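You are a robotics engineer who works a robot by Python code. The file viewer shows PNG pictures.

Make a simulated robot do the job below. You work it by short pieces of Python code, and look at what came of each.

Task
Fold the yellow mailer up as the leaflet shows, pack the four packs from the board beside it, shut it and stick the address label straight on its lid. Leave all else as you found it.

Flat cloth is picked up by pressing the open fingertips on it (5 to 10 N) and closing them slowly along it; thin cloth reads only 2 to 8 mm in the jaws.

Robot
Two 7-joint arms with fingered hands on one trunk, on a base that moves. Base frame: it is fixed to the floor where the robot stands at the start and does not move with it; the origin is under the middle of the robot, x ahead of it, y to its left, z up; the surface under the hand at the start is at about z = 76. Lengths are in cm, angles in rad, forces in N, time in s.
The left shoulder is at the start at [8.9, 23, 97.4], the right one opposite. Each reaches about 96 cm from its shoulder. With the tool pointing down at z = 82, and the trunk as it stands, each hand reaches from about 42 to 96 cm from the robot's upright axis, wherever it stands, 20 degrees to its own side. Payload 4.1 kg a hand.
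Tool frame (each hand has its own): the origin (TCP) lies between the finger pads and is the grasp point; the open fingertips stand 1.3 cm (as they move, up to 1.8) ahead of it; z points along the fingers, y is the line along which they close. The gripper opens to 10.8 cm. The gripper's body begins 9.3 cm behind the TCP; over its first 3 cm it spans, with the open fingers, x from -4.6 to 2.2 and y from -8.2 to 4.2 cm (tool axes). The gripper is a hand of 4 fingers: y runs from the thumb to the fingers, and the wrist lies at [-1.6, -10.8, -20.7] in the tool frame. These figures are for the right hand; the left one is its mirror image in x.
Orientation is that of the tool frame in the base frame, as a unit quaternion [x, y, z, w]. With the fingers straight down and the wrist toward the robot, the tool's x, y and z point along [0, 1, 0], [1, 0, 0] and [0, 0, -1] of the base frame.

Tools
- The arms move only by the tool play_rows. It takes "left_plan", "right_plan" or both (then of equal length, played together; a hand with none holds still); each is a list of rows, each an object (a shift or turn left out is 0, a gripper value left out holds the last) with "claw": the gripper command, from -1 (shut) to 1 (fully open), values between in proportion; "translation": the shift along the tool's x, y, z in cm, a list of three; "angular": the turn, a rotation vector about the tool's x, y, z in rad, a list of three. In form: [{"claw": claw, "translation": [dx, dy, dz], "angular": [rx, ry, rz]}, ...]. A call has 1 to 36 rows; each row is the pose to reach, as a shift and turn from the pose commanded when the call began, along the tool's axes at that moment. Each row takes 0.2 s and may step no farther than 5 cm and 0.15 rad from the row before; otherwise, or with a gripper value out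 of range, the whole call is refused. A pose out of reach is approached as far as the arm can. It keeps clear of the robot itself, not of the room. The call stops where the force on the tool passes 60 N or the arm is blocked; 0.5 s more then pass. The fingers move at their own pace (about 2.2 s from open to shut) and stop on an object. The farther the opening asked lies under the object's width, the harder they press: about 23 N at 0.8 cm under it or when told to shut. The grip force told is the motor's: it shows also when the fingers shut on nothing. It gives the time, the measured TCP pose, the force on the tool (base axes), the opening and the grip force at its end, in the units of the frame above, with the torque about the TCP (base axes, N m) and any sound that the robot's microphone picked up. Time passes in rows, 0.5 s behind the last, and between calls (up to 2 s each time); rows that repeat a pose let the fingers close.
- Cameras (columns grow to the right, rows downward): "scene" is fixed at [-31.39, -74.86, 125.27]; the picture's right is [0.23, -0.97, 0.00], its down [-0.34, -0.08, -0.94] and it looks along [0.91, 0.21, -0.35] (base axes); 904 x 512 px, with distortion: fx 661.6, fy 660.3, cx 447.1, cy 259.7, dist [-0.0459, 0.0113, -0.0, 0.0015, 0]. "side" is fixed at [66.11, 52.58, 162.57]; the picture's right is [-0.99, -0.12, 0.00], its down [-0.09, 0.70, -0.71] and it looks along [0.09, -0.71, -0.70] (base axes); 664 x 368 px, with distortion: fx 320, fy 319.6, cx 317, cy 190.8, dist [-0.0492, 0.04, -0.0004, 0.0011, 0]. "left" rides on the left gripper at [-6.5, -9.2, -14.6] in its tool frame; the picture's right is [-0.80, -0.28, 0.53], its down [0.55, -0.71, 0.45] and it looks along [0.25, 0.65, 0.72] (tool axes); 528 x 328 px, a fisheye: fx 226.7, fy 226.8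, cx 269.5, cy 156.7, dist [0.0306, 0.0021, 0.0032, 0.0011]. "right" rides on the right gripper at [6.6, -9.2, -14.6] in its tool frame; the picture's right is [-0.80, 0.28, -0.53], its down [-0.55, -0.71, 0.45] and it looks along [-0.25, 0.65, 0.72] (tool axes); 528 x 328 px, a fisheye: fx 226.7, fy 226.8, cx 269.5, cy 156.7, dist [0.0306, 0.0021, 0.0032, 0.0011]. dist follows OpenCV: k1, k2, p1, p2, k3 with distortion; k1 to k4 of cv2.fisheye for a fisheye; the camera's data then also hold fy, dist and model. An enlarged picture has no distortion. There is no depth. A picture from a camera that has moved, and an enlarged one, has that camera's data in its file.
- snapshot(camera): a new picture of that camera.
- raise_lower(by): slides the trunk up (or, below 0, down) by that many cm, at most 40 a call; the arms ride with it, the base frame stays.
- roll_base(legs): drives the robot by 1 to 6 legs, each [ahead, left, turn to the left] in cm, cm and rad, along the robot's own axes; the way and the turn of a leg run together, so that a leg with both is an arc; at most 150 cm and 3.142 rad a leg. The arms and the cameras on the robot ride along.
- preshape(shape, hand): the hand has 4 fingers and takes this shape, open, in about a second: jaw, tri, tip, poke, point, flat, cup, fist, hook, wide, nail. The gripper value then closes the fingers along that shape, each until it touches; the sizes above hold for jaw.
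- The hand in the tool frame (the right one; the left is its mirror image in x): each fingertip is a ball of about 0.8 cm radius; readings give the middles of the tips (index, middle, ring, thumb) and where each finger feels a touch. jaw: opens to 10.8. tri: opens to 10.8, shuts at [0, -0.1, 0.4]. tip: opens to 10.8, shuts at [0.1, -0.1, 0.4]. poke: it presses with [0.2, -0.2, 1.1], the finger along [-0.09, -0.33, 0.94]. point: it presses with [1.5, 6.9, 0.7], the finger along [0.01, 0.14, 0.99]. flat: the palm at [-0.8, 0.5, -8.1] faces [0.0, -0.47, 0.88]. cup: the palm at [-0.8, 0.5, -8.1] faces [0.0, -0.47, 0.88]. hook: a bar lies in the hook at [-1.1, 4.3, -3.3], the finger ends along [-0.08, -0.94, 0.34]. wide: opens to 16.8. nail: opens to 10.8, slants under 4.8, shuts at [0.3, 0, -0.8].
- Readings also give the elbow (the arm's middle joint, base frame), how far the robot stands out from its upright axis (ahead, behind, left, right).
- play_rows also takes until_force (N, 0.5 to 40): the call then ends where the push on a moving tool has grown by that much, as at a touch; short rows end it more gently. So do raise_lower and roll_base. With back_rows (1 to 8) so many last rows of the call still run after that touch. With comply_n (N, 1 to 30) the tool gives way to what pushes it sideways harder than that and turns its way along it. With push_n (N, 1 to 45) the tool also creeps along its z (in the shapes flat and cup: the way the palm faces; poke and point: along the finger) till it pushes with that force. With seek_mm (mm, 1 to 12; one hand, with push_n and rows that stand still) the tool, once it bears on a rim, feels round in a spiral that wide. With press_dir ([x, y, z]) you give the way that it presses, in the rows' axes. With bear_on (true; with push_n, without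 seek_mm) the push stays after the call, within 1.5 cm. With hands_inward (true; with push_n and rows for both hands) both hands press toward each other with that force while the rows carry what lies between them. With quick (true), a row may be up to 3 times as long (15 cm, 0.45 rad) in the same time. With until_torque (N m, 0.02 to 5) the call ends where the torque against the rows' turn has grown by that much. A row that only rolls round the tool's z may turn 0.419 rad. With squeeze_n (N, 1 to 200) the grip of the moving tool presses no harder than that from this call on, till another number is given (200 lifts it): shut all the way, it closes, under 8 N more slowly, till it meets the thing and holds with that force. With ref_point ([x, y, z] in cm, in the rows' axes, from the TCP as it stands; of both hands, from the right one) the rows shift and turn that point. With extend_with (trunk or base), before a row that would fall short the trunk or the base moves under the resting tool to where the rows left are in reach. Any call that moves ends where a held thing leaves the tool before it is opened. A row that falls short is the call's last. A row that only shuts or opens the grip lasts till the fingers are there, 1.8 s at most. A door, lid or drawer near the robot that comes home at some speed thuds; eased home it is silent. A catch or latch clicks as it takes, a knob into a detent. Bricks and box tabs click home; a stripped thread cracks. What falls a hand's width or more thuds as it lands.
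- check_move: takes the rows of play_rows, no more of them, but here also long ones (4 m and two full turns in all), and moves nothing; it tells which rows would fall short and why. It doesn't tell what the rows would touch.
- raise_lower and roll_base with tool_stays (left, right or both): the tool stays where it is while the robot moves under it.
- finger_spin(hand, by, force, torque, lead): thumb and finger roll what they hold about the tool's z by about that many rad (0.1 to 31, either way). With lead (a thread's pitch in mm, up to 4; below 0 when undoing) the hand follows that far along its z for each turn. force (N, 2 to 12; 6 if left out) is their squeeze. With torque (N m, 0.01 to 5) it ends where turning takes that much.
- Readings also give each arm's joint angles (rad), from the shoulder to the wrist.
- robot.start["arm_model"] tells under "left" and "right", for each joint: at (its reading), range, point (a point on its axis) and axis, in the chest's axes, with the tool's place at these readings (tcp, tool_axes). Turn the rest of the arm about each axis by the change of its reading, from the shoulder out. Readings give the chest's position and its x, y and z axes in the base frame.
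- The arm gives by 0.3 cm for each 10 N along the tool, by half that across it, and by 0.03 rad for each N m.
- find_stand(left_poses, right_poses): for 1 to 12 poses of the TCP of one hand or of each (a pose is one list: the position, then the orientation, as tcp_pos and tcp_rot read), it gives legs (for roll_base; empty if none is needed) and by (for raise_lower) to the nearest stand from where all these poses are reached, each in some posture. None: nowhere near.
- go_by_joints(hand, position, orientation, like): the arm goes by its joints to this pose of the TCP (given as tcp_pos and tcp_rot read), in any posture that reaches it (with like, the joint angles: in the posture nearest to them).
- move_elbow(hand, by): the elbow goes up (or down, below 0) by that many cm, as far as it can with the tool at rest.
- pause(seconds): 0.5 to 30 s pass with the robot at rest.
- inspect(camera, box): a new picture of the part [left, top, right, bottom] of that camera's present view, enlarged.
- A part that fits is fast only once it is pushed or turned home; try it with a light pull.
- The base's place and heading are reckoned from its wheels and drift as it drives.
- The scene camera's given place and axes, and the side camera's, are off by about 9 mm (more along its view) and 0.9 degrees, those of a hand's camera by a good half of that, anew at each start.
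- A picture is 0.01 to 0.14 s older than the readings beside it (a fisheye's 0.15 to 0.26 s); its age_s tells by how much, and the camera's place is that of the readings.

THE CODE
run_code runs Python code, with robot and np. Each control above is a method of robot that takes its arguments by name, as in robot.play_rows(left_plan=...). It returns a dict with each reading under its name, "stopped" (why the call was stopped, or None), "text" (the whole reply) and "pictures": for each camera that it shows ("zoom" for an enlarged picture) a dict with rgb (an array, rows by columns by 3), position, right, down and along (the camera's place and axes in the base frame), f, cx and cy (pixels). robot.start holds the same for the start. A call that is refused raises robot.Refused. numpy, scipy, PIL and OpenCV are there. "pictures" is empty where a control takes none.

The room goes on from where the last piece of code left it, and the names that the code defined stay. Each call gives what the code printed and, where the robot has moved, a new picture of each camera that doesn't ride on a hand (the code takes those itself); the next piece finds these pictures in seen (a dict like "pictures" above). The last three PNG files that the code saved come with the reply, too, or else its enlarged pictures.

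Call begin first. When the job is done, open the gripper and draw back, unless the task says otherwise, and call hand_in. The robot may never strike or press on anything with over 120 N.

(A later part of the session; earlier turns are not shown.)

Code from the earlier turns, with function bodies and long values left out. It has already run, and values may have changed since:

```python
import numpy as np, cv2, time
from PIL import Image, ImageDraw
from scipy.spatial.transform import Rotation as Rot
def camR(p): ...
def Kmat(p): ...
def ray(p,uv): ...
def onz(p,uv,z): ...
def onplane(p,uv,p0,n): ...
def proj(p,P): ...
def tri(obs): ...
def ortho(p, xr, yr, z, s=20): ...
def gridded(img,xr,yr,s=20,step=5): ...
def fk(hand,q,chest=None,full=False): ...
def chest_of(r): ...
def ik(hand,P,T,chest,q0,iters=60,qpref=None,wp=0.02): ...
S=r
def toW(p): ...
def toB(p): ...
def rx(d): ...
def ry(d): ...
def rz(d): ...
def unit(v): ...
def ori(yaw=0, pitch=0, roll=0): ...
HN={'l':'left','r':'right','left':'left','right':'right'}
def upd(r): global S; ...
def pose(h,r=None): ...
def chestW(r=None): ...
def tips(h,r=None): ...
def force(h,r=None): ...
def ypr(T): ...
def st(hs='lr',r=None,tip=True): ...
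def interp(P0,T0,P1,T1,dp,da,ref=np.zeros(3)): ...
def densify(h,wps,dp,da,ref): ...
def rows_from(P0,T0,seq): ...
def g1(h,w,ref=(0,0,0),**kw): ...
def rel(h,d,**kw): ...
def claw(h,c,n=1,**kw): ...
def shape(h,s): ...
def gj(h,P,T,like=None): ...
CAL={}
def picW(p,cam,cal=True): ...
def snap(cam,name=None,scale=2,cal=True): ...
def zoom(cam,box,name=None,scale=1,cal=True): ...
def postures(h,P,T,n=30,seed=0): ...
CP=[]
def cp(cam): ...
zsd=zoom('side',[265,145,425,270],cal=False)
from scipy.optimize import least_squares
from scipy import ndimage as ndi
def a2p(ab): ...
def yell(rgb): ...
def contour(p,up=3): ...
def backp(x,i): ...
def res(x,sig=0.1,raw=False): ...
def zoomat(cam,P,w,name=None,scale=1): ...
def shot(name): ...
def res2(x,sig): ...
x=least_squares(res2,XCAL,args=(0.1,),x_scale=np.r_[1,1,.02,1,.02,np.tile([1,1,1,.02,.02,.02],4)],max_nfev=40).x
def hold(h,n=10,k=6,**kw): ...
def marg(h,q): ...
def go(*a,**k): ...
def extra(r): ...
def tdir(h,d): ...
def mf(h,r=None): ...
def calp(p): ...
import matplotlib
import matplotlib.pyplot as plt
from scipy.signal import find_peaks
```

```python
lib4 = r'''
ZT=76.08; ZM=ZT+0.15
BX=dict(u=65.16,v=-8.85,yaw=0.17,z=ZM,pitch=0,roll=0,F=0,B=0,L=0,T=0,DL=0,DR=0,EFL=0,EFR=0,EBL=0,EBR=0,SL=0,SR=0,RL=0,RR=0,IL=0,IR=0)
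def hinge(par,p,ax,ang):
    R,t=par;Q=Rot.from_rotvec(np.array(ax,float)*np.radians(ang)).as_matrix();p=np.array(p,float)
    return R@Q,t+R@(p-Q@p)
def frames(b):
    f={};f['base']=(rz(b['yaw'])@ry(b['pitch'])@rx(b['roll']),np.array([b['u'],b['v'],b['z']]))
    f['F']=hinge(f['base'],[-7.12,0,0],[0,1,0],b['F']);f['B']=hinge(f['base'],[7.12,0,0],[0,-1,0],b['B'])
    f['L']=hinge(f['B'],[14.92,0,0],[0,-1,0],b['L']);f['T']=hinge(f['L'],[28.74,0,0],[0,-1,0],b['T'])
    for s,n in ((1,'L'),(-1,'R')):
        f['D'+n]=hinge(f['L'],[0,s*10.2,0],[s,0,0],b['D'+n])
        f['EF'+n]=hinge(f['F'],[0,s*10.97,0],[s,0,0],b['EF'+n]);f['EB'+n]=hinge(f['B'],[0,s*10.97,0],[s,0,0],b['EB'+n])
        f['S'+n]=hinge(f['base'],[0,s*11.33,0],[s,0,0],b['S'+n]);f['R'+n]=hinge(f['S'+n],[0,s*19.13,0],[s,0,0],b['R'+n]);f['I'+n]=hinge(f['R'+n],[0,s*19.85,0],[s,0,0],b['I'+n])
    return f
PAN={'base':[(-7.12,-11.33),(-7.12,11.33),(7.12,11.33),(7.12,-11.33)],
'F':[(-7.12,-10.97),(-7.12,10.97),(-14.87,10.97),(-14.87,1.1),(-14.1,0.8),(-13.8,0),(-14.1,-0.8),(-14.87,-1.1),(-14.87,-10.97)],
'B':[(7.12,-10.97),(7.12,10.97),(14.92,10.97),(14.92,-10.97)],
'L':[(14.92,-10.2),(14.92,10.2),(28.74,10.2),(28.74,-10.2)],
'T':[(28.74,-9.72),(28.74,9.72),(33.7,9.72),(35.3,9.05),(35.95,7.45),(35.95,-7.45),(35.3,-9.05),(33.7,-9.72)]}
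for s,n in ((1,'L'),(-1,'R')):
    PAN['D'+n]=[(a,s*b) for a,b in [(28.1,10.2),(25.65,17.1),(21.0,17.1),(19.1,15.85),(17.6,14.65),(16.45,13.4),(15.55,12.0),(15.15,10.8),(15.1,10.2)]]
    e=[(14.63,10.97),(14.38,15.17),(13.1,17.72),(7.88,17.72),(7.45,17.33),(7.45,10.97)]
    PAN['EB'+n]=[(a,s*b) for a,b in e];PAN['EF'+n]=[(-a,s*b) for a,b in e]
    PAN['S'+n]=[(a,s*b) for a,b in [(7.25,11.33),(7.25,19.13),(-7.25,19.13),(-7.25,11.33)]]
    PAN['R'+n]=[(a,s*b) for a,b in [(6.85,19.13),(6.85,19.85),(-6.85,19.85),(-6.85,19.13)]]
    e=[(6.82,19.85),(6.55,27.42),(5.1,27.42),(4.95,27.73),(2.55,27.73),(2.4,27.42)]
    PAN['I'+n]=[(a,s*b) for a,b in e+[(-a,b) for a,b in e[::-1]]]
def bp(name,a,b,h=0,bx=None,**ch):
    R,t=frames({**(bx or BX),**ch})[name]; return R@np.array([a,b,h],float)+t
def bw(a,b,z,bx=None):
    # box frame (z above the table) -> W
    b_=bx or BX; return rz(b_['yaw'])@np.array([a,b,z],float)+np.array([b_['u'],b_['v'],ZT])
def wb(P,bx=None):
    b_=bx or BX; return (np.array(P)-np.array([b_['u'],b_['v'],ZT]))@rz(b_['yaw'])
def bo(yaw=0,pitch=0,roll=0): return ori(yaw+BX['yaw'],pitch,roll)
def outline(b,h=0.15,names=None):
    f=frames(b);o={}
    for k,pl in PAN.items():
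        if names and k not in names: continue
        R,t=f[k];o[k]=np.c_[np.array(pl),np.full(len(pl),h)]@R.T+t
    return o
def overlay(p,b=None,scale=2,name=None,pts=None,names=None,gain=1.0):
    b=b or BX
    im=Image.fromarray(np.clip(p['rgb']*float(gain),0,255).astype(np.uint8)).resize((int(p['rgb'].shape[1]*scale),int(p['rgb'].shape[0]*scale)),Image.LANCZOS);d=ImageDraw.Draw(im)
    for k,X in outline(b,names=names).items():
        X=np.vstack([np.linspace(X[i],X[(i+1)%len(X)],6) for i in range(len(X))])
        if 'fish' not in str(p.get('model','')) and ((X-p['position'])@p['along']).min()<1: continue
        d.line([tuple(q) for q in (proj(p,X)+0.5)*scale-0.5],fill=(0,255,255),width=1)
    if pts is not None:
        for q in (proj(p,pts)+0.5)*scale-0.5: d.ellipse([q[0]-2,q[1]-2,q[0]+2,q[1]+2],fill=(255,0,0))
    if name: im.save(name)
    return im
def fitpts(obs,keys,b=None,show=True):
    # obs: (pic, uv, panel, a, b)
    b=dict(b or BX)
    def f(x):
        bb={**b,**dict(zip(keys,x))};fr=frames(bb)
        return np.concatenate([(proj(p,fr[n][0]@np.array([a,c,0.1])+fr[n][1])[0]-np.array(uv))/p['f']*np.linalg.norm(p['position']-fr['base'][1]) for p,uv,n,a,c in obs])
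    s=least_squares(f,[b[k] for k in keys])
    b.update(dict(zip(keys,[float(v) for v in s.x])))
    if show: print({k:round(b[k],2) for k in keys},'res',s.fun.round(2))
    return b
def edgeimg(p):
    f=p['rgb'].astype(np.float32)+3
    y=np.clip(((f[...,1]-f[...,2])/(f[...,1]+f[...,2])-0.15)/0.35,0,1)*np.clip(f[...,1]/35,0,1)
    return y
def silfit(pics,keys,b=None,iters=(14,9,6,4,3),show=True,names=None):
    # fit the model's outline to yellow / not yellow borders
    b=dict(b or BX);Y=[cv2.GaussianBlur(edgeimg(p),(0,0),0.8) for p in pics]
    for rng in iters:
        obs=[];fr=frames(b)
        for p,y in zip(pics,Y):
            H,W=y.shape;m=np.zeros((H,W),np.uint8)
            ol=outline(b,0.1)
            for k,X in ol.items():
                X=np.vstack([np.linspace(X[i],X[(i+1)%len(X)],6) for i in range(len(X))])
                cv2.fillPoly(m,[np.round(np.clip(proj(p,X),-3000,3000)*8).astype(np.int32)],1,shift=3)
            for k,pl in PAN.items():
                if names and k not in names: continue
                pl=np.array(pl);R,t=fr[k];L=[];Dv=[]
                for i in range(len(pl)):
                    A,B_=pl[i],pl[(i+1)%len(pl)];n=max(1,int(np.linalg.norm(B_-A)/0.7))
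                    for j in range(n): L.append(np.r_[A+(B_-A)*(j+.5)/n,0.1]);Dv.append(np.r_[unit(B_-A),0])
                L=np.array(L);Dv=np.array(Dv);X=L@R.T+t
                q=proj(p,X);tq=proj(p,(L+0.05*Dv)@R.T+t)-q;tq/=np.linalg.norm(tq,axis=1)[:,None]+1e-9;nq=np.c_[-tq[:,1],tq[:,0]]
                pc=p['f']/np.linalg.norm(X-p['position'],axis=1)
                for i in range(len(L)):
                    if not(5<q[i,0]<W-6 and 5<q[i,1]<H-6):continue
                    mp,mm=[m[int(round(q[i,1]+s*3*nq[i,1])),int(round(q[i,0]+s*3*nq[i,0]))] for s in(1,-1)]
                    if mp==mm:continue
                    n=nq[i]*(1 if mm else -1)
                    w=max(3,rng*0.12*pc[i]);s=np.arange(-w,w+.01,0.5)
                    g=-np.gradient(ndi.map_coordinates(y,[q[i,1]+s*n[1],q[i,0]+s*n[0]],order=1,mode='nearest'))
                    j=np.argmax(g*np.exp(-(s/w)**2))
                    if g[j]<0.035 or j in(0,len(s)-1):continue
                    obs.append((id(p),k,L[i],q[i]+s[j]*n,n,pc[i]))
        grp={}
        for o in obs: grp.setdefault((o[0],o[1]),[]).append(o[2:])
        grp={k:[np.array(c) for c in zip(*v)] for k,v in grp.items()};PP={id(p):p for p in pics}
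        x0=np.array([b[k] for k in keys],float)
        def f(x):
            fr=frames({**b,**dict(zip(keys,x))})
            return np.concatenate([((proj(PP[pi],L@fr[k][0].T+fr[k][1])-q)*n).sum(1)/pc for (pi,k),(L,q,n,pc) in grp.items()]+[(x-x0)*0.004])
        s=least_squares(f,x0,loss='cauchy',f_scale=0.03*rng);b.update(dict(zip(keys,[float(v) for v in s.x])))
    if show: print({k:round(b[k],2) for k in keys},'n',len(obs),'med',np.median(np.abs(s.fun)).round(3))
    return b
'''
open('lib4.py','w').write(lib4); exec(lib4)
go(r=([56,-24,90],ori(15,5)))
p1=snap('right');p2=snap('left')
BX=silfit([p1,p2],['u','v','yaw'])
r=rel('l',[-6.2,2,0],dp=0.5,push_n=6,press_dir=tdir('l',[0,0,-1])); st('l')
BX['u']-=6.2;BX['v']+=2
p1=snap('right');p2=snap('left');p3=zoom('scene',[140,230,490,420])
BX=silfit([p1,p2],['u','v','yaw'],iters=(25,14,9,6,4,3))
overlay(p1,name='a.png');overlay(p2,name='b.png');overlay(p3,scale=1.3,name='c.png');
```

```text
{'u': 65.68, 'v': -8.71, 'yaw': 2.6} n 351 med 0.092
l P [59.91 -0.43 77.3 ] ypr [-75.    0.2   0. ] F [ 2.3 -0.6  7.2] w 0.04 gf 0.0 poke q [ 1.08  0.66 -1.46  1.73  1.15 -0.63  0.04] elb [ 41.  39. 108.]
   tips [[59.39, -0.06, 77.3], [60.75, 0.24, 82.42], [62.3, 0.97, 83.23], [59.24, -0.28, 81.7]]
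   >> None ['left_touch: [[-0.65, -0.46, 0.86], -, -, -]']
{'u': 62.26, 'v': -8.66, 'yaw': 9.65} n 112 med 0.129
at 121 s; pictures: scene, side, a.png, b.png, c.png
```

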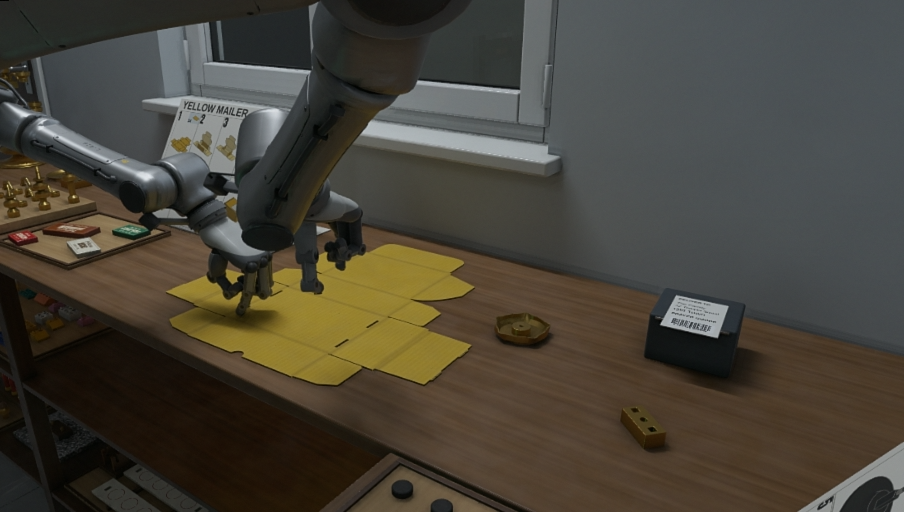

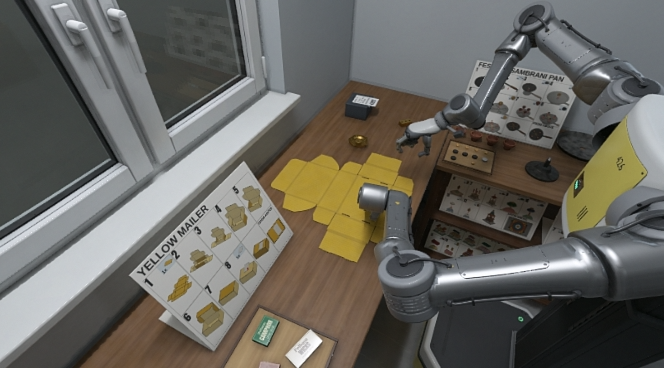

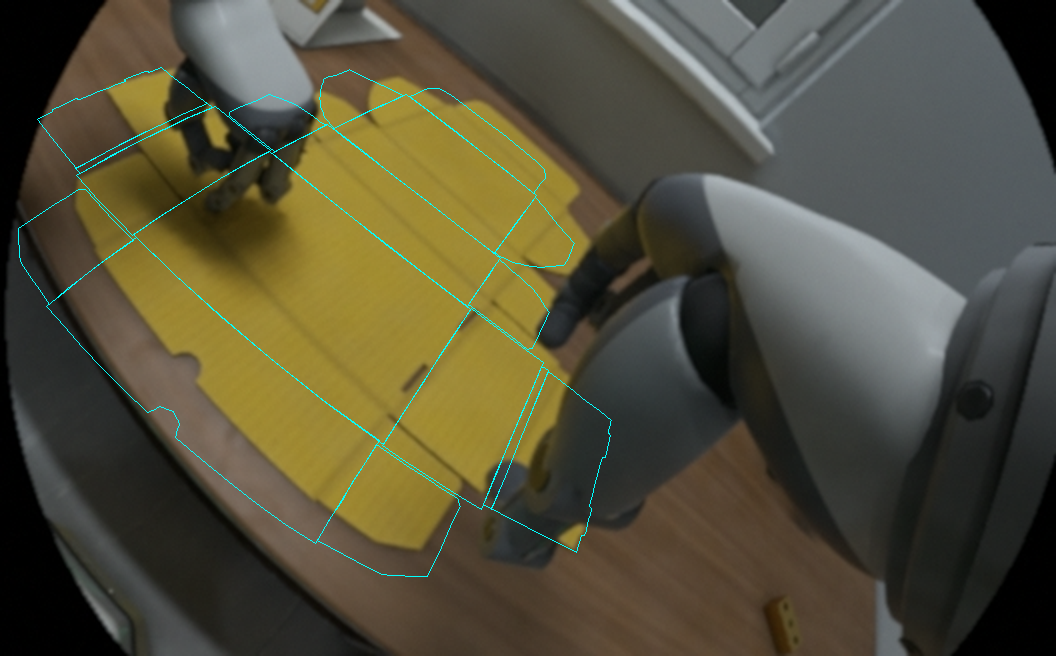

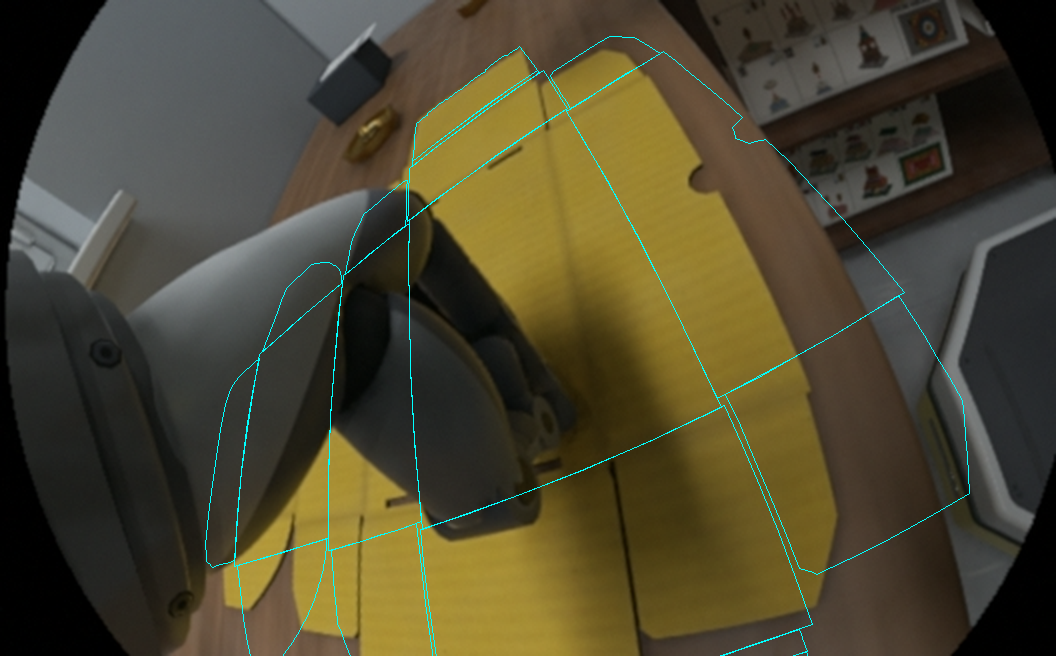

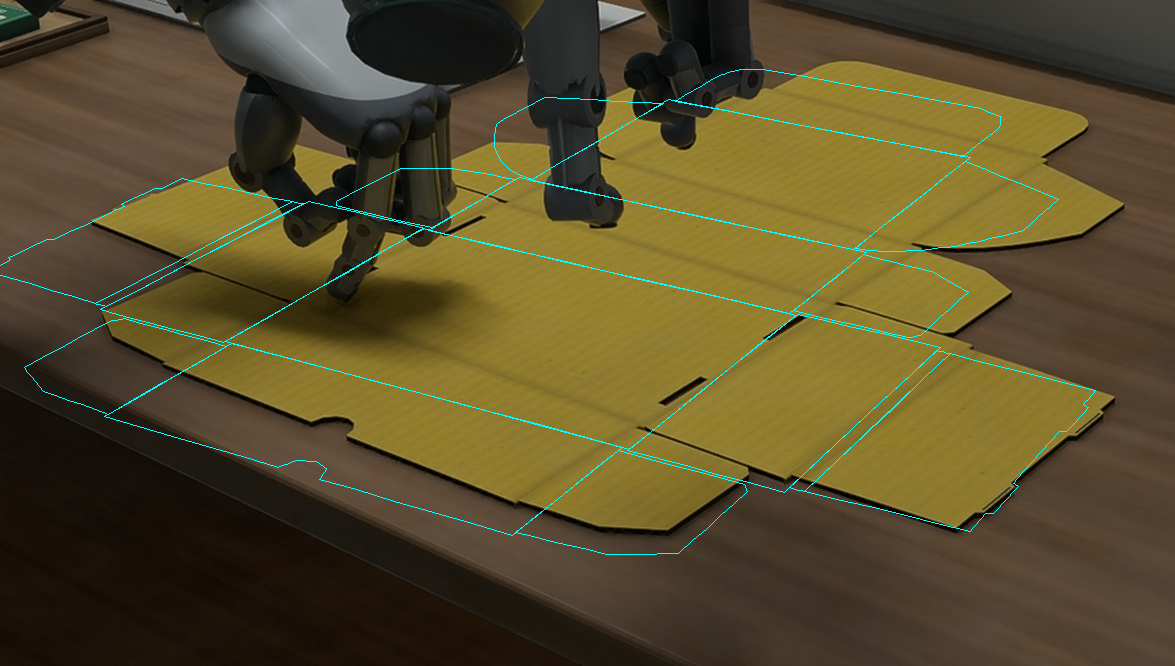

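```python
BX.update(u=65.68,v=-8.71,yaw=2.6)
rel('l',[0,0,5]); shape('l','jaw')
go(l=(bw(1,0,4),bo(-85)),r=([56,-36,94],ori(25,0)))
r=go(l=(bw(1,0,0.5),bo(-85)),dp=0.4,until_force=3); st('l')
r=upd(robot.play_rows(left_plan=[{}]*6,push_n=8)); st('l')
P,T=pose('l')
r=go(l=(P+[-3,1,0],rz(-2.6)@T),dp=0.4,push_n=8); st('l')
b0={**BX,'u':BX['u']-3,'v':BX['v']+1,'yaw':0}
p1=snap('right');p2=snap('left');p3=zoom('scene',[140,230,490,420])
BX=silfit([p1,p2],['u','v','yaw'],b0,iters=(25,14,9,6,4,3))
overlay(p1,name='a.png');overlay(p3,scale=1.3,name='c.png');
```

```text
l P [66.82 -8.68 77.55] ypr [-82.5   0.1  -0.1] F [-0.2  0.5  1.1] w 10.43 gf 0.1 jaw q [ 1.2   0.37 -1.39  1.27  1.56 -0.72 -0.45] elb [ 45.  27. 109.]
   tips [[66.72, -14.88, 77.18], [68.65, -14.69, 77.07], [70.45, -14.47, 77.56], [66.69, -2.52, 77.41]]
   >> stopped in row 9 (left hand): the force on the tool changed by as much as was asked; the commanded pose now lies on the row's line, as far along as the tool got ['left_touch: [-, [1.26, 6.53, 1.3], -, -]']
l P [66.83 -8.81 77.36] ypr [-82.5   0.9   0.6] F [1.3 1.  6.3] w 10.39 gf 0.2 jaw q [ 1.19  0.37 -1.38  1.27  1.55 -0.7  -0.45] elb [ 45.  27. 108.]
   tips [[66.76, -15.1, 77.06], [68.51, -14.88, 77.09], [70.47, -14.6, 77.48], [66.71, -2.66, 77.14]]
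   >> None ['left_mean force: [-0.12, 0.64, 5.77]', 'left_touch: [-, [0.88, 6.44, 1.18], -, -]', 'right_mean force: [-0.14, 0.12, -0.16]']
l P [63.91 -7.9  77.43] ypr [-84.9   1.1   0.6] F [ 3.2 -0.9  7.6] w 10.43 gf 0.0 jaw q [ 1.17  0.44 -1.4   1.41  1.5  -0.69 -0.39] elb [ 44.  30. 108.]
   tips [[63.57, -14.18, 77.16], [65.42, -13.98, 77.08], [67.29, -13.84, 77.58], [64.04, -1.74, 77.19]]
   >> None ['left_touch: [-, [0.9, 6.49, 1.26], -, -]']
{'u': 65.44, 'v': -8.65, 'yaw': 2.49} n 372 med 0.097
at 130 s; pictures: scene, side, a.png, c.png
```

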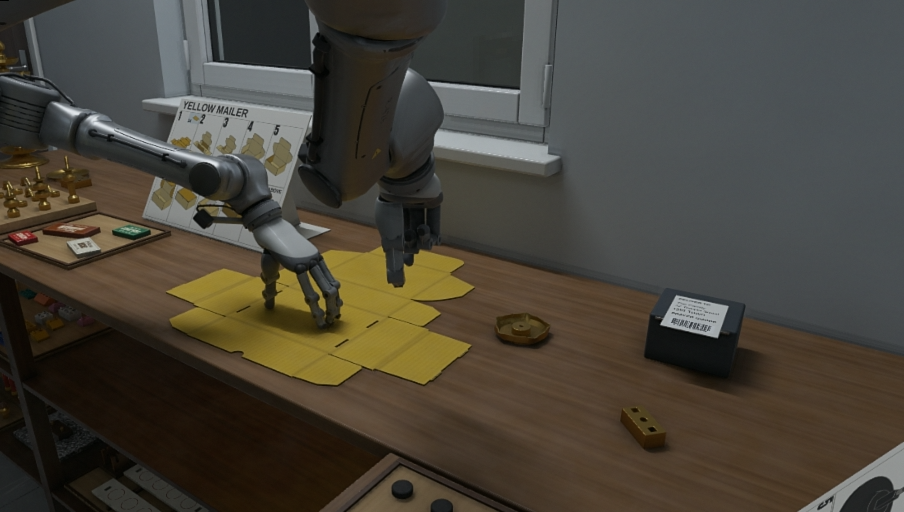

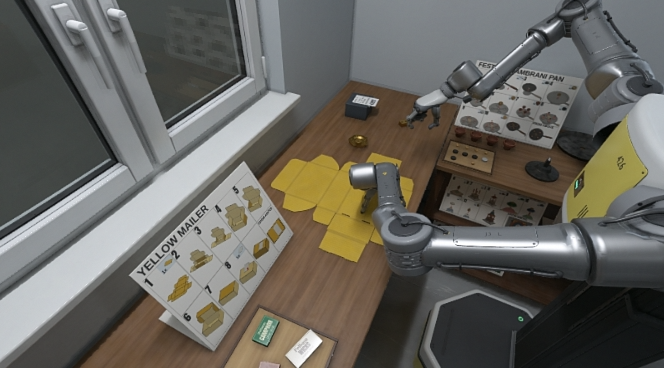

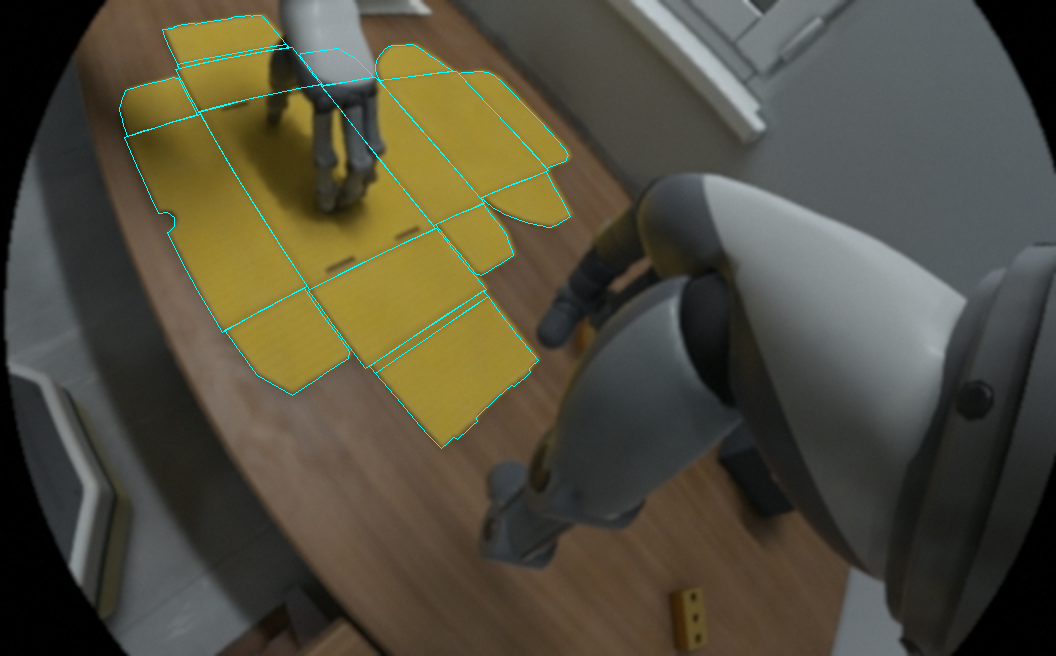

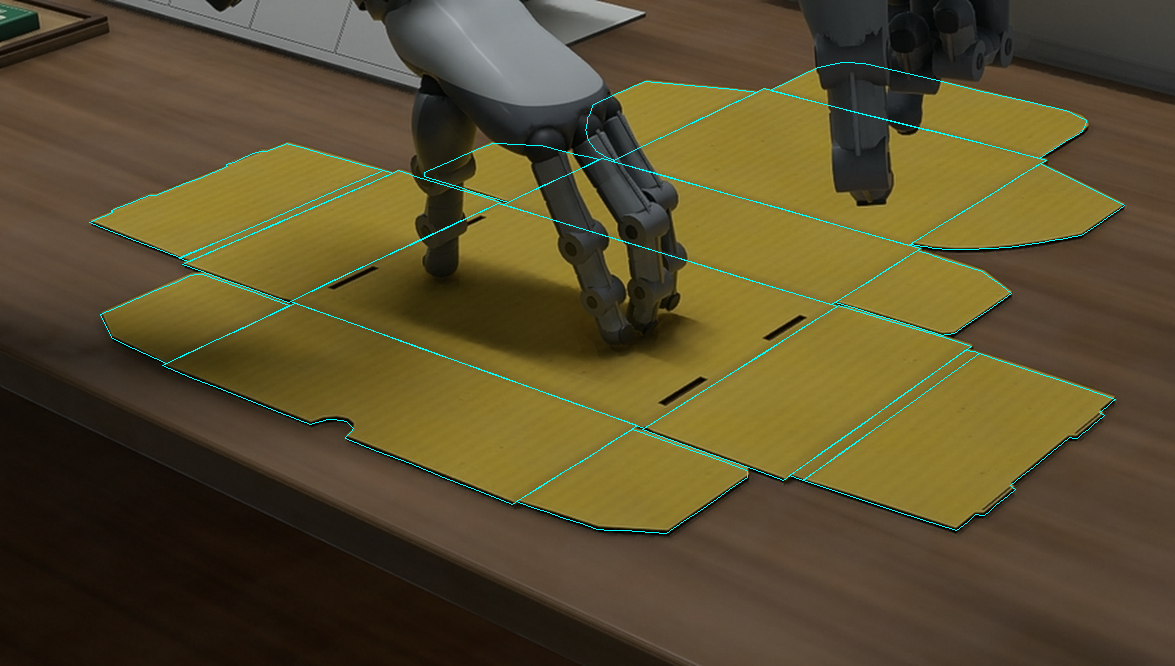

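```python
rel('l',[0,0,5]); shape('l','flat'); upd(robot.pause(seconds=1)); print(S['left_fingertips'])
FM=np.array(S['left_fingertips'][1])
go(l=(bw(2,0,4),bo(-85,-8)),lref=FM)
r=go(l=(bw(2,0,0.2),bo(-85,-8)),lref=FM,dp=0.4,until_force=2); st('l')
dn=tdir('l',[0,0,-1])
r=upd(robot.play_rows(left_plan=[{}]*6,push_n=5,press_dir=dn)); st('l')
P,T=pose('l')
r=go(l=(P+[-3,1,0],T),dp=0.4,push_n=5,press_dir=dn); st('l')
p1=snap('right');p2=snap('left');p3=zoom('scene',[140,230,490,420])
for du in (0,-3):
    b1=silfit([p1,p3],['u','v','yaw'],{**BX,'u':BX['u']+du,'v':BX['v']-du/3},iters=(25,14,9,6,4,3))
overlay(p3,b1,scale=1.3,name='c.png');
```

```text
[[-1.36, 10.42, -2.68], [1.1, 11.31, -1.99], [3.48, 10.46, -2.63], [-1.38, 5.41, -3.08]]
l P [64.99  2.78 76.37] ypr [-82.4  -7.6   0.1] F [-0.5 -1.   0.8] w 0.01 gf 0.0 flat q [ 1.17  0.58 -1.44  1.47  1.51 -0.78 -0.4 ] elb [ 44.  35. 111.]
   tips [[65.05, -7.99, 77.64], [67.71, -8.64, 77.0], [69.85, -7.38, 77.59], [64.38, -3.13, 78.7]]
   >> stopped in row 11 (left hand): the force on the tool changed by as much as was asked; the commanded pose now lies on the row's line, as far along as the tool got ['left_touch: [-, [1.16, 11.61, -1.49], -, -]']
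l P [64.97  2.74 76.06] ypr [-82.4  -7.3  -0. ] F [0.7 0.3 3.1] w 0.01 gf 0.0 flat q [ 1.16  0.58 -1.43  1.46  1.51 -0.78 -0.42] elb [ 43.  35. 110.]
   tips [[65.04, -8.02, 77.4], [67.62, -8.84, 76.89], [69.84, -7.41, 77.35], [64.37, -3.15, 78.43]]
   >> None ['left_mean force: [-0.06, 0.47, 3.37]', 'left_touch: [-, [1.17, 11.65, -1.67], -, -]', 'right_mean force: [0.13, 0.13, 0.13]']
l P [62.12  3.81 75.99] ypr [-82.1  -7.    0. ] F [ 1.7 -0.   5. ] w 0.01 gf 0.0 flat q [ 1.13  0.65 -1.45  1.6   1.41 -0.75 -0.3 ] elb [ 43.  38. 110.]
   tips [[62.23, -6.95, 77.37], [64.8, -7.65, 76.82], [67.03, -6.32, 77.32], [61.54, -2.07, 78.38]]
   >> None ['left_touch: [-, [1.11, 11.59, -1.8], -, -]']
{'u': 64.94, 'v': -8.35, 'yaw': 2.53} n 537 med 0.081
{'u': 64.94, 'v': -8.36, 'yaw': 2.53} n 537 med 0.078
at 141 s; pictures: scene, side, c.png
```

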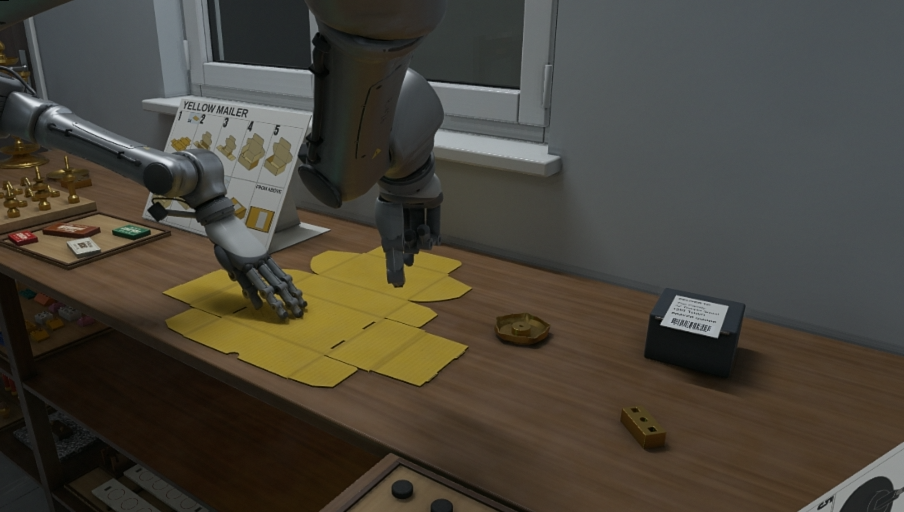

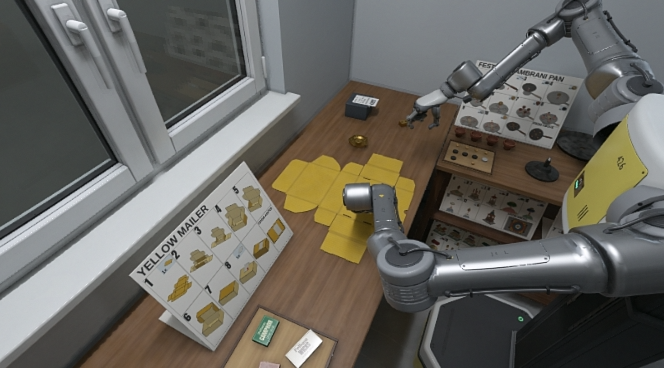

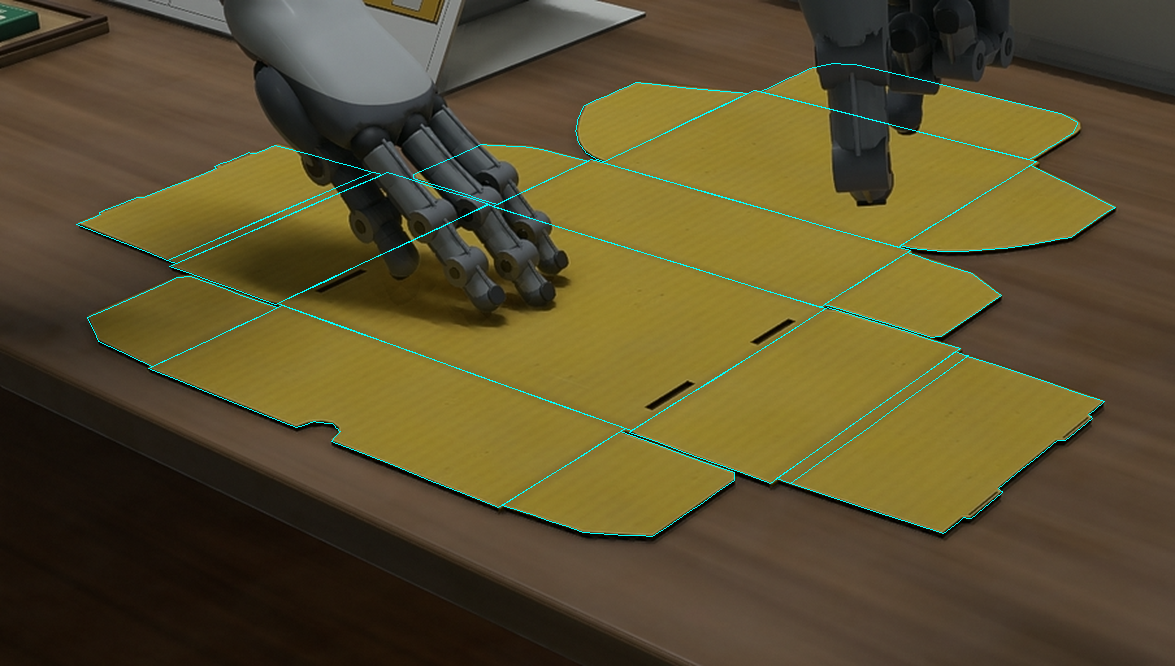

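```python
BX=b1
rel('l',[0,0,6]); shape('l','point'); upd(robot.pause(seconds=1)); print(S['left_fingertips'])
LP=np.array(S['left_fingertips'][0])
go(l=(bw(1,4.5,3),bo(-80,0)),lref=LP)
r=go(l=(bw(1,4.5,0.2),bo(-80,0)),lref=LP,dp=0.4,until_force=2)
r=hold('l',15,8,press_dir=tdir('l',[0,0,-1])); st('l')
claw('r',-0.3); upd(robot.pause(seconds=1)); print(S['right_fingertips'])
TH=np.array(S['right_fingertips'][3])
def probe(h,k,P,T,ref,n=2):
    g1(h,(np.array([P[0],P[1],ZT+1.8]),T),ref)
    g1(h,(np.array([P[0],P[1],ZT+0.3]),T),ref,dp=0.15,until_force=1.5)
    upd(robot.play_rows(**{HN[h]+'_plan':[{}]*8},push_n=n,press_dir=tdir(h,[0,0,-1])))
    C=[];D=[]
    for i in range(5):
        upd(robot.pause(seconds=0.5)); t=S.get(HN[h]+'_touch')
        C.append(tips(h)[k][2]-ZT)
        if t and t[k] is not None: D.append(pose(h)[1]@(np.array(t[k])-np.array(S[HN[h]+'_fingertips'][k])))
    print(ypr(T).round(0),'h',np.mean(C).round(2),'contact',np.mean(D,0).round(2) if D else None,len(D),'F',mf(h).round(1),t)
    rel(h,[0,0,1.2])
go(r=([52,-40,84],ori(0,0)))
for pit,rol in ((10,0),(3,0),(3,12),(3,-12)):
    probe('r',3,[51,-41],ori(0,pit,rol),TH)
```

```text
[[-1.49, 6.68, -0.02], [1.07, -0.76, -6.16], [2.66, -0.98, -6.83], [-1.15, 3.45, -2.87]]
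l P [65.76  3.09 76.56] ypr [-77.4   2.   -0.2] F [-1.7  5.8 13.7] w 10.36 gf 0.1 point q [ 1.08  0.64 -1.36  1.5   1.51 -0.65 -0.42] elb [ 42.  38. 108.]
   tips [[65.69, -3.98, 76.85], [66.61, 4.27, 82.69], [68.11, 4.86, 83.34], [65.38, -0.43, 79.55]]
   >> None ['left_mean force: [0.74, 4.17, 11.68]', 'left_touch: [[-1.83, 7.3, 0.47], -, -, -]', 'right_mean force: [0.14, 0.08, -0.11]']
[[0.16, 2.71, -0.79], [-1.01, -0.39, -4.97], [-2.63, -0.86, -6.03], [-0.08, -2.76, -0.86]]
[-0. 10.  0.] h 0.94 contact [ 0.49  0.5  -0.97] 5 F [ 0.  -0.5  2.5] [None, None, None, [0.38, -2.32, 0.1]]
[-0.  3.  0.] h 0.88 contact [ 0.42  0.61 -1.04] 1 F [ 0.1 -0.3  0.3] None
[-0.  3. 12.] h 0.81 contact [ 0.58 -0.28 -0.91] 5 F [0.4 0.  3.1] [None, None, None, [-0.59, -2.16, -0.01]]
[ -0.   3. -12.] h 1.12 contact [ 0.42  0.24 -1.03] 5 F [ 0.5 -0.1  2.4] [None, None, None, [0.39, -2.33, 0.09]]
at 188 s; pictures: scene, side
```

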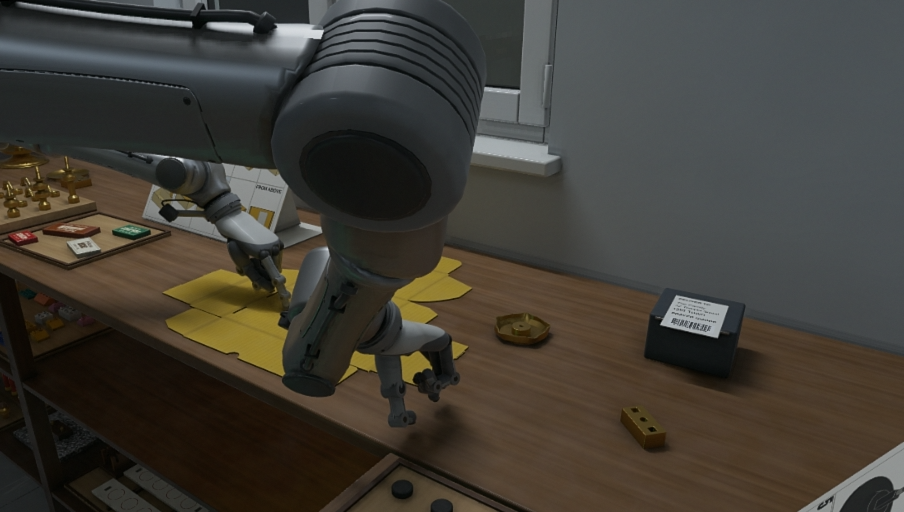

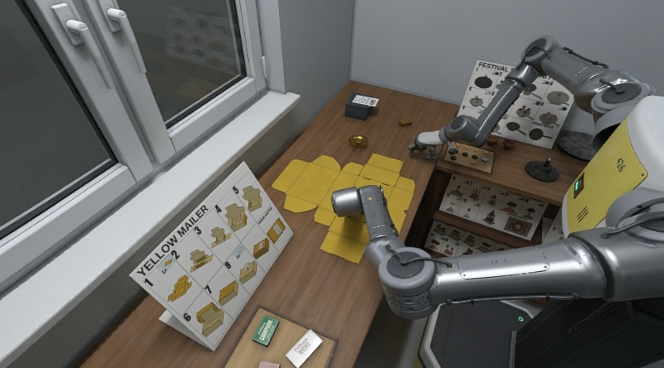

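```python
T=bo(22,6,10)
go(r=[([52,-36,86],ori(10,5)),(bw(-16.3,-5,4),T)],rref=TH)
go(r=(bw(-16.3,-5,1.5),T),rref=TH)
go(r=(bw(-16.3,-5,0.3),T),rref=TH,dp=0.15,until_force=1.5)
dn=tdir('r',[0,0,-1]); fw=rz(BX['yaw'])@np.array([1,0,0.])
def info(h,k):
    t=S.get(HN[h]+'_touch'); c=None
    if t and t[k] is not None: c=pose(h)[1]@(np.array(t[k])-np.array(S[HN[h]+'_fingertips'][k]))
    print('tip',wb(tips(h)[k]),'F',mf(h).round(1),'other',mf('l' if h=='r' else 'r').round(1),'c',c, S['stopped'] or '')
upd(robot.play_rows(right_plan=[{}]*6,push_n=2,press_dir=dn)); info('r',3)
for i in range(7):
    rel('r',fw*0.22,hold=3,push_n=2,press_dir=dn); info('r',3)
    if mf('r')@fw<-3.2: break
zoomat('scene',bw(-15,-5,1.5),14,'a.png',1.3); st()
```

```text
tip [-16.04  -5.09   0.8 ] F [-0.6  0.4  2.1] other [ 0.5 -0.1 14.3] c [ 0.71 -0.06 -0.79] 
tip [-16.    -5.17   0.72] F [-0.4 -0.4  2.5] other [ 0.1 -0.3 14.6] c [ 0.78 -0.03 -0.78] 
tip [-15.68  -5.03   0.9 ] F [-0.9 -0.2  2.3] other [ 0.5 -0.7 14.6] c [ 0.69 -0.07 -0.98] 
tip [-15.61  -4.98   0.83] F [-2.2  0.8  1.6] other [ 0.9 -0.5 14.2] c [ 0.69 -0.05 -0.91] 
tip [-15.55  -5.14   0.78] F [-4.2  0.7  2.4] other [ 0.6 -0.7 13.9] c [ 0.74 -0.06 -0.8 ] 
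l P [65.7   2.92 76.61] ypr [-77.3   2.1  -0.1] F [ 0.5 -1.2 14.1] w 10.36 gf 0.1 point q [ 1.08  0.64 -1.35  1.51  1.51 -0.66 -0.41] elb [ 42.  38. 108.]
   tips [[65.7, -3.98, 76.93], [66.54, 4.11, 82.74], [68.04, 4.7, 83.4], [65.32, -0.6, 79.6]]
r P [ 52.24 -12.74  76.26] ypr [24.5  5.5  9.7] F [-5.5  0.3  3.4] w 3.92 gf 0.1 nail q [ 0.98  1.03 -1.8   2.06 -0.09 -0.69  1.81] elb [ 34. -51. 111.]
   tips [[54.63, -11.68, 77.32], [52.2, -14.76, 80.93], [52.42, -16.61, 81.65], [49.63, -14.18, 76.86]]
   >> None ['left_mean force: [0.36, -0.85, 13.94]', 'left_touch: [[-1.74, 7.2, 0.46], -, -, -]', 'right_mean force: [-3.66, 2.1, 2.41]', 'right_touch: [-, -, -, [-0.61, -2.31, -0.12]]']
at 199 s; pictures: scene, side, a.png
```

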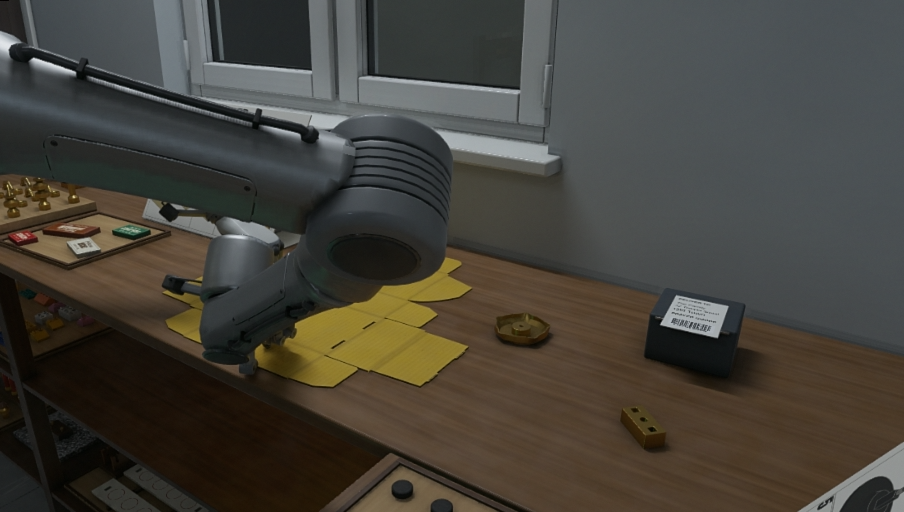

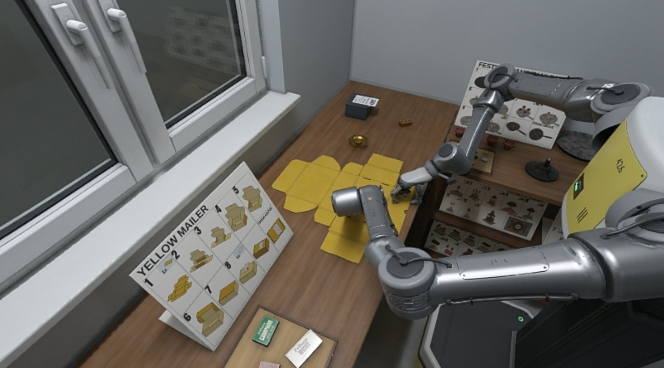

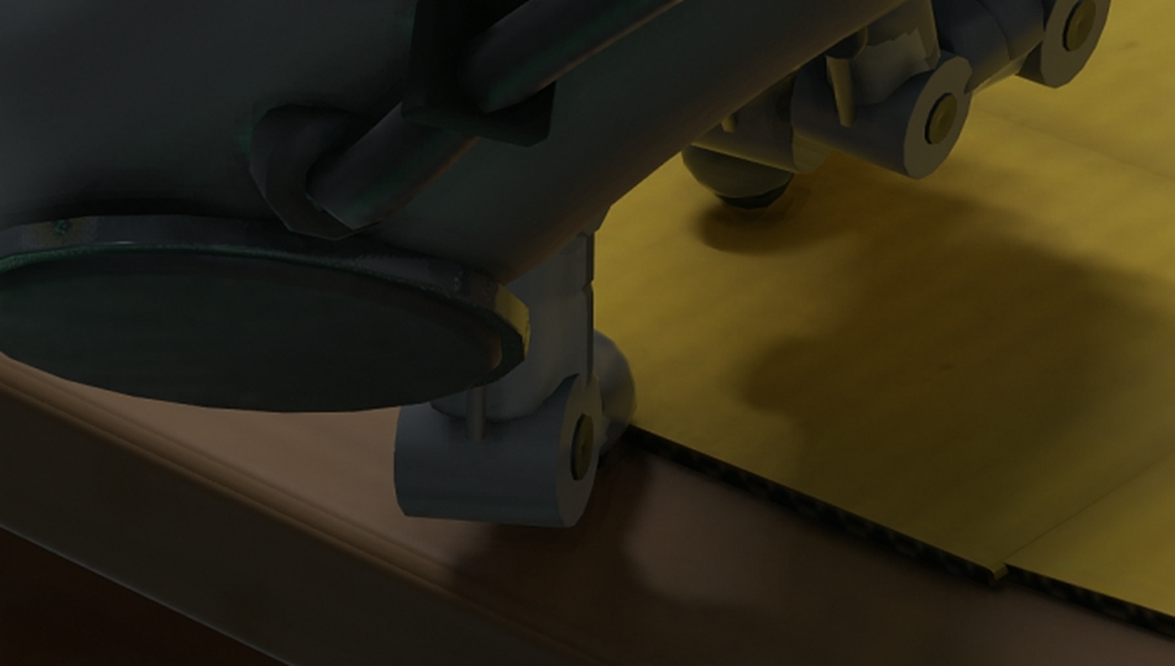

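```python
fd=tdir('r',fw)
for i in range(3):
    rel('r',np.array([0,0,0.5])+fw*0.04*(i+1),dp=0.1,hold=2,push_n=4,press_dir=fd); info('r',3)
    if mf('r')@fw>-1.5: break
zoomat('scene',bw(-15,-5,1.5),14,'a.png',1.3); snap('right','b.png');
```

```text
tip [-15.34  -5.1    0.96] F [-4.3 -0.7 -1.2] other [ 0.6  0.8 14.4] c [ 0.65 -0.11 -0.83] 
tip [-14.99  -4.97   1.73] F [-2.3  0.1 -1.1] other [ 1.2  0.3 14.3] c None 
tip [-14.17  -4.95   2.13] F [-0.2  0.2 -0.5] other [ 1.7  0.4 14.8] c None
at 205 s; pictures: scene, side, a.png, b.png
```

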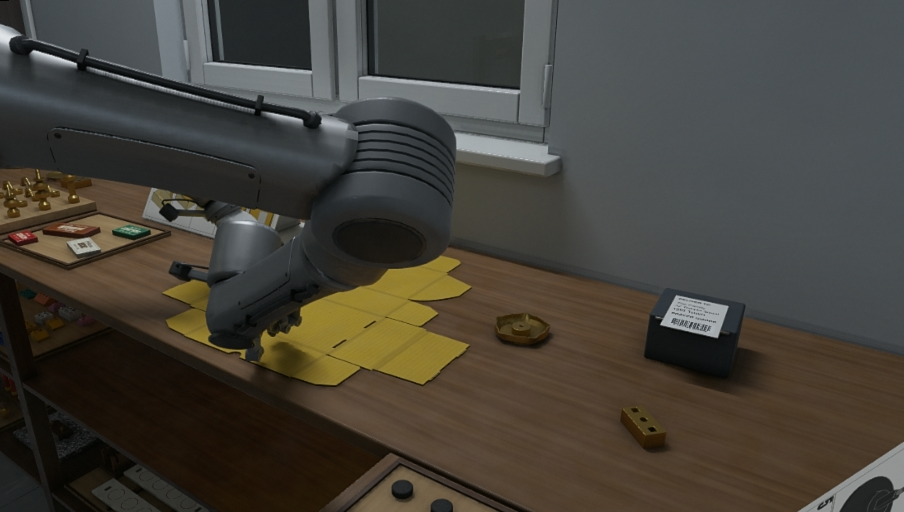

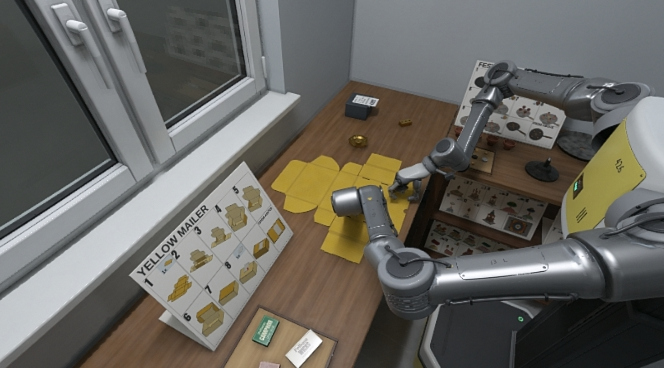

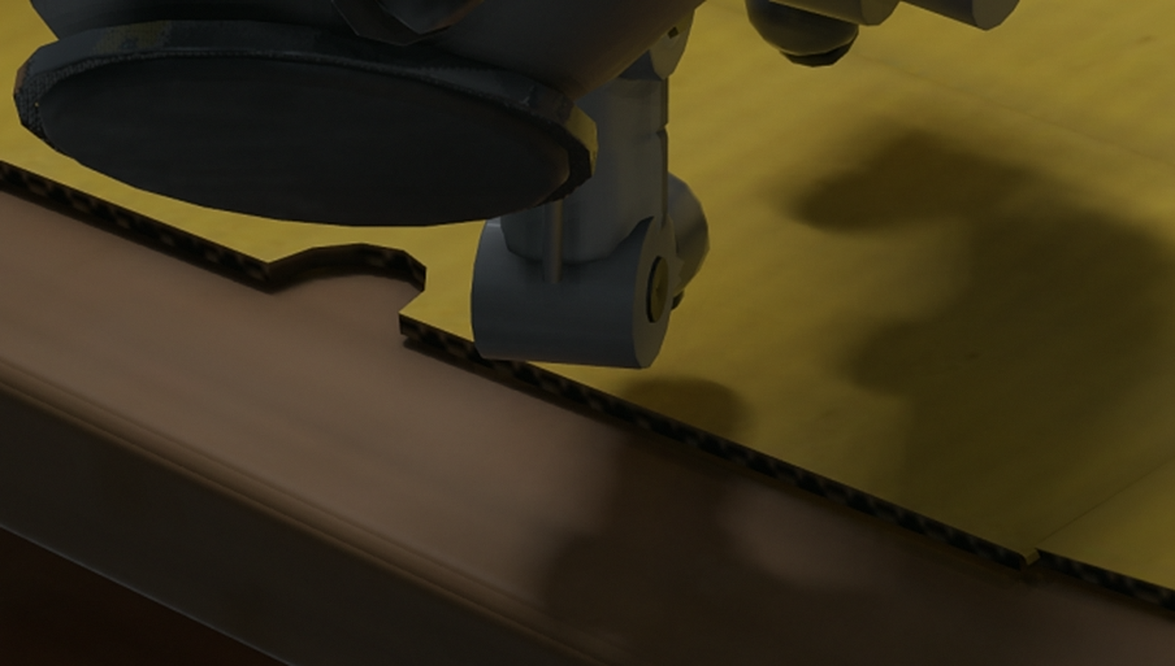

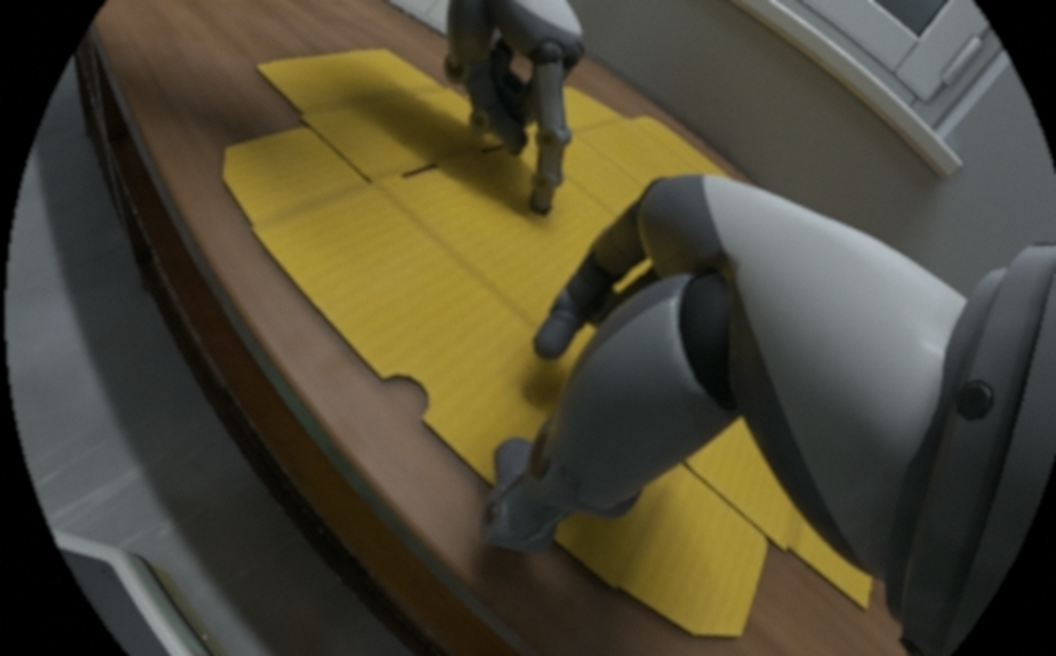

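```python
zoomat('scene',bw(-14,-14,0.3),12,'b.png',1.3)
T=bo(22,6,10)
go(r=[(bw(-16.4,-5,2.2),T),(bw(-16.4,-5,1.3),T)],rref=TH)
go(r=(bw(-16.4,-5,0.3),T),rref=TH,dp=0.15,until_force=1.5)
upd(robot.play_rows(right_plan=[{}]*6,push_n=2,press_dir=dn)); info('r',3)
for i in range(9):
    rel('r',fw*0.22,hold=3,push_n=2,press_dir=dn); info('r',3)
    if mf('r')@fw<-4.5: break
zoomat('scene',bw(-15,-5,1.5),14,'a.png',1.3)
```

```text
tip [-16.35  -4.99   0.71] F [ 0.  -0.1  2.3] other [ 1.1  1.3 15.2] c [ 0.67 -0.2  -0.85] 
tip [-16.24  -5.     0.89] F [-0.6  0.3  1.6] other [ 1.6  0.8 15.5] c [ 0.66 -0.1  -0.87] 
tip [-15.95  -5.05   0.8 ] F [-0.4 -0.5  1.6] other [ 1.2  1.  14.7] c [ 0.72 -0.07 -0.87] 
tip [-15.69  -5.03   0.66] F [-0.6 -0.1  2.1] other [ 1.6  1.  15.4] c None 
tip [-15.6   -4.99   0.69] F [-0.8 -0.5  2.7] other [ 1.3 -0.4 14.7] c [ 0.74 -0.12 -0.81] 
tip [-15.32  -5.03   0.69] F [-1.2  0.   2.5] other [ 1.8  0.3 14.8] c [ 0.82 -0.08 -0.81] 
tip [-15.21  -4.93   0.71] F [-3.2  0.8  2.3] other [ 1.9  0.3 15.2] c [ 0.65 -0.04 -0.65] 
tip [-15.12  -5.18   0.76] F [-5.7  0.2  3.4] other [ 1.7  0.3 14.5] c [ 0.55 -0.05 -0.76]
at 217 s; pictures: scene, side, b.png, a.png
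```

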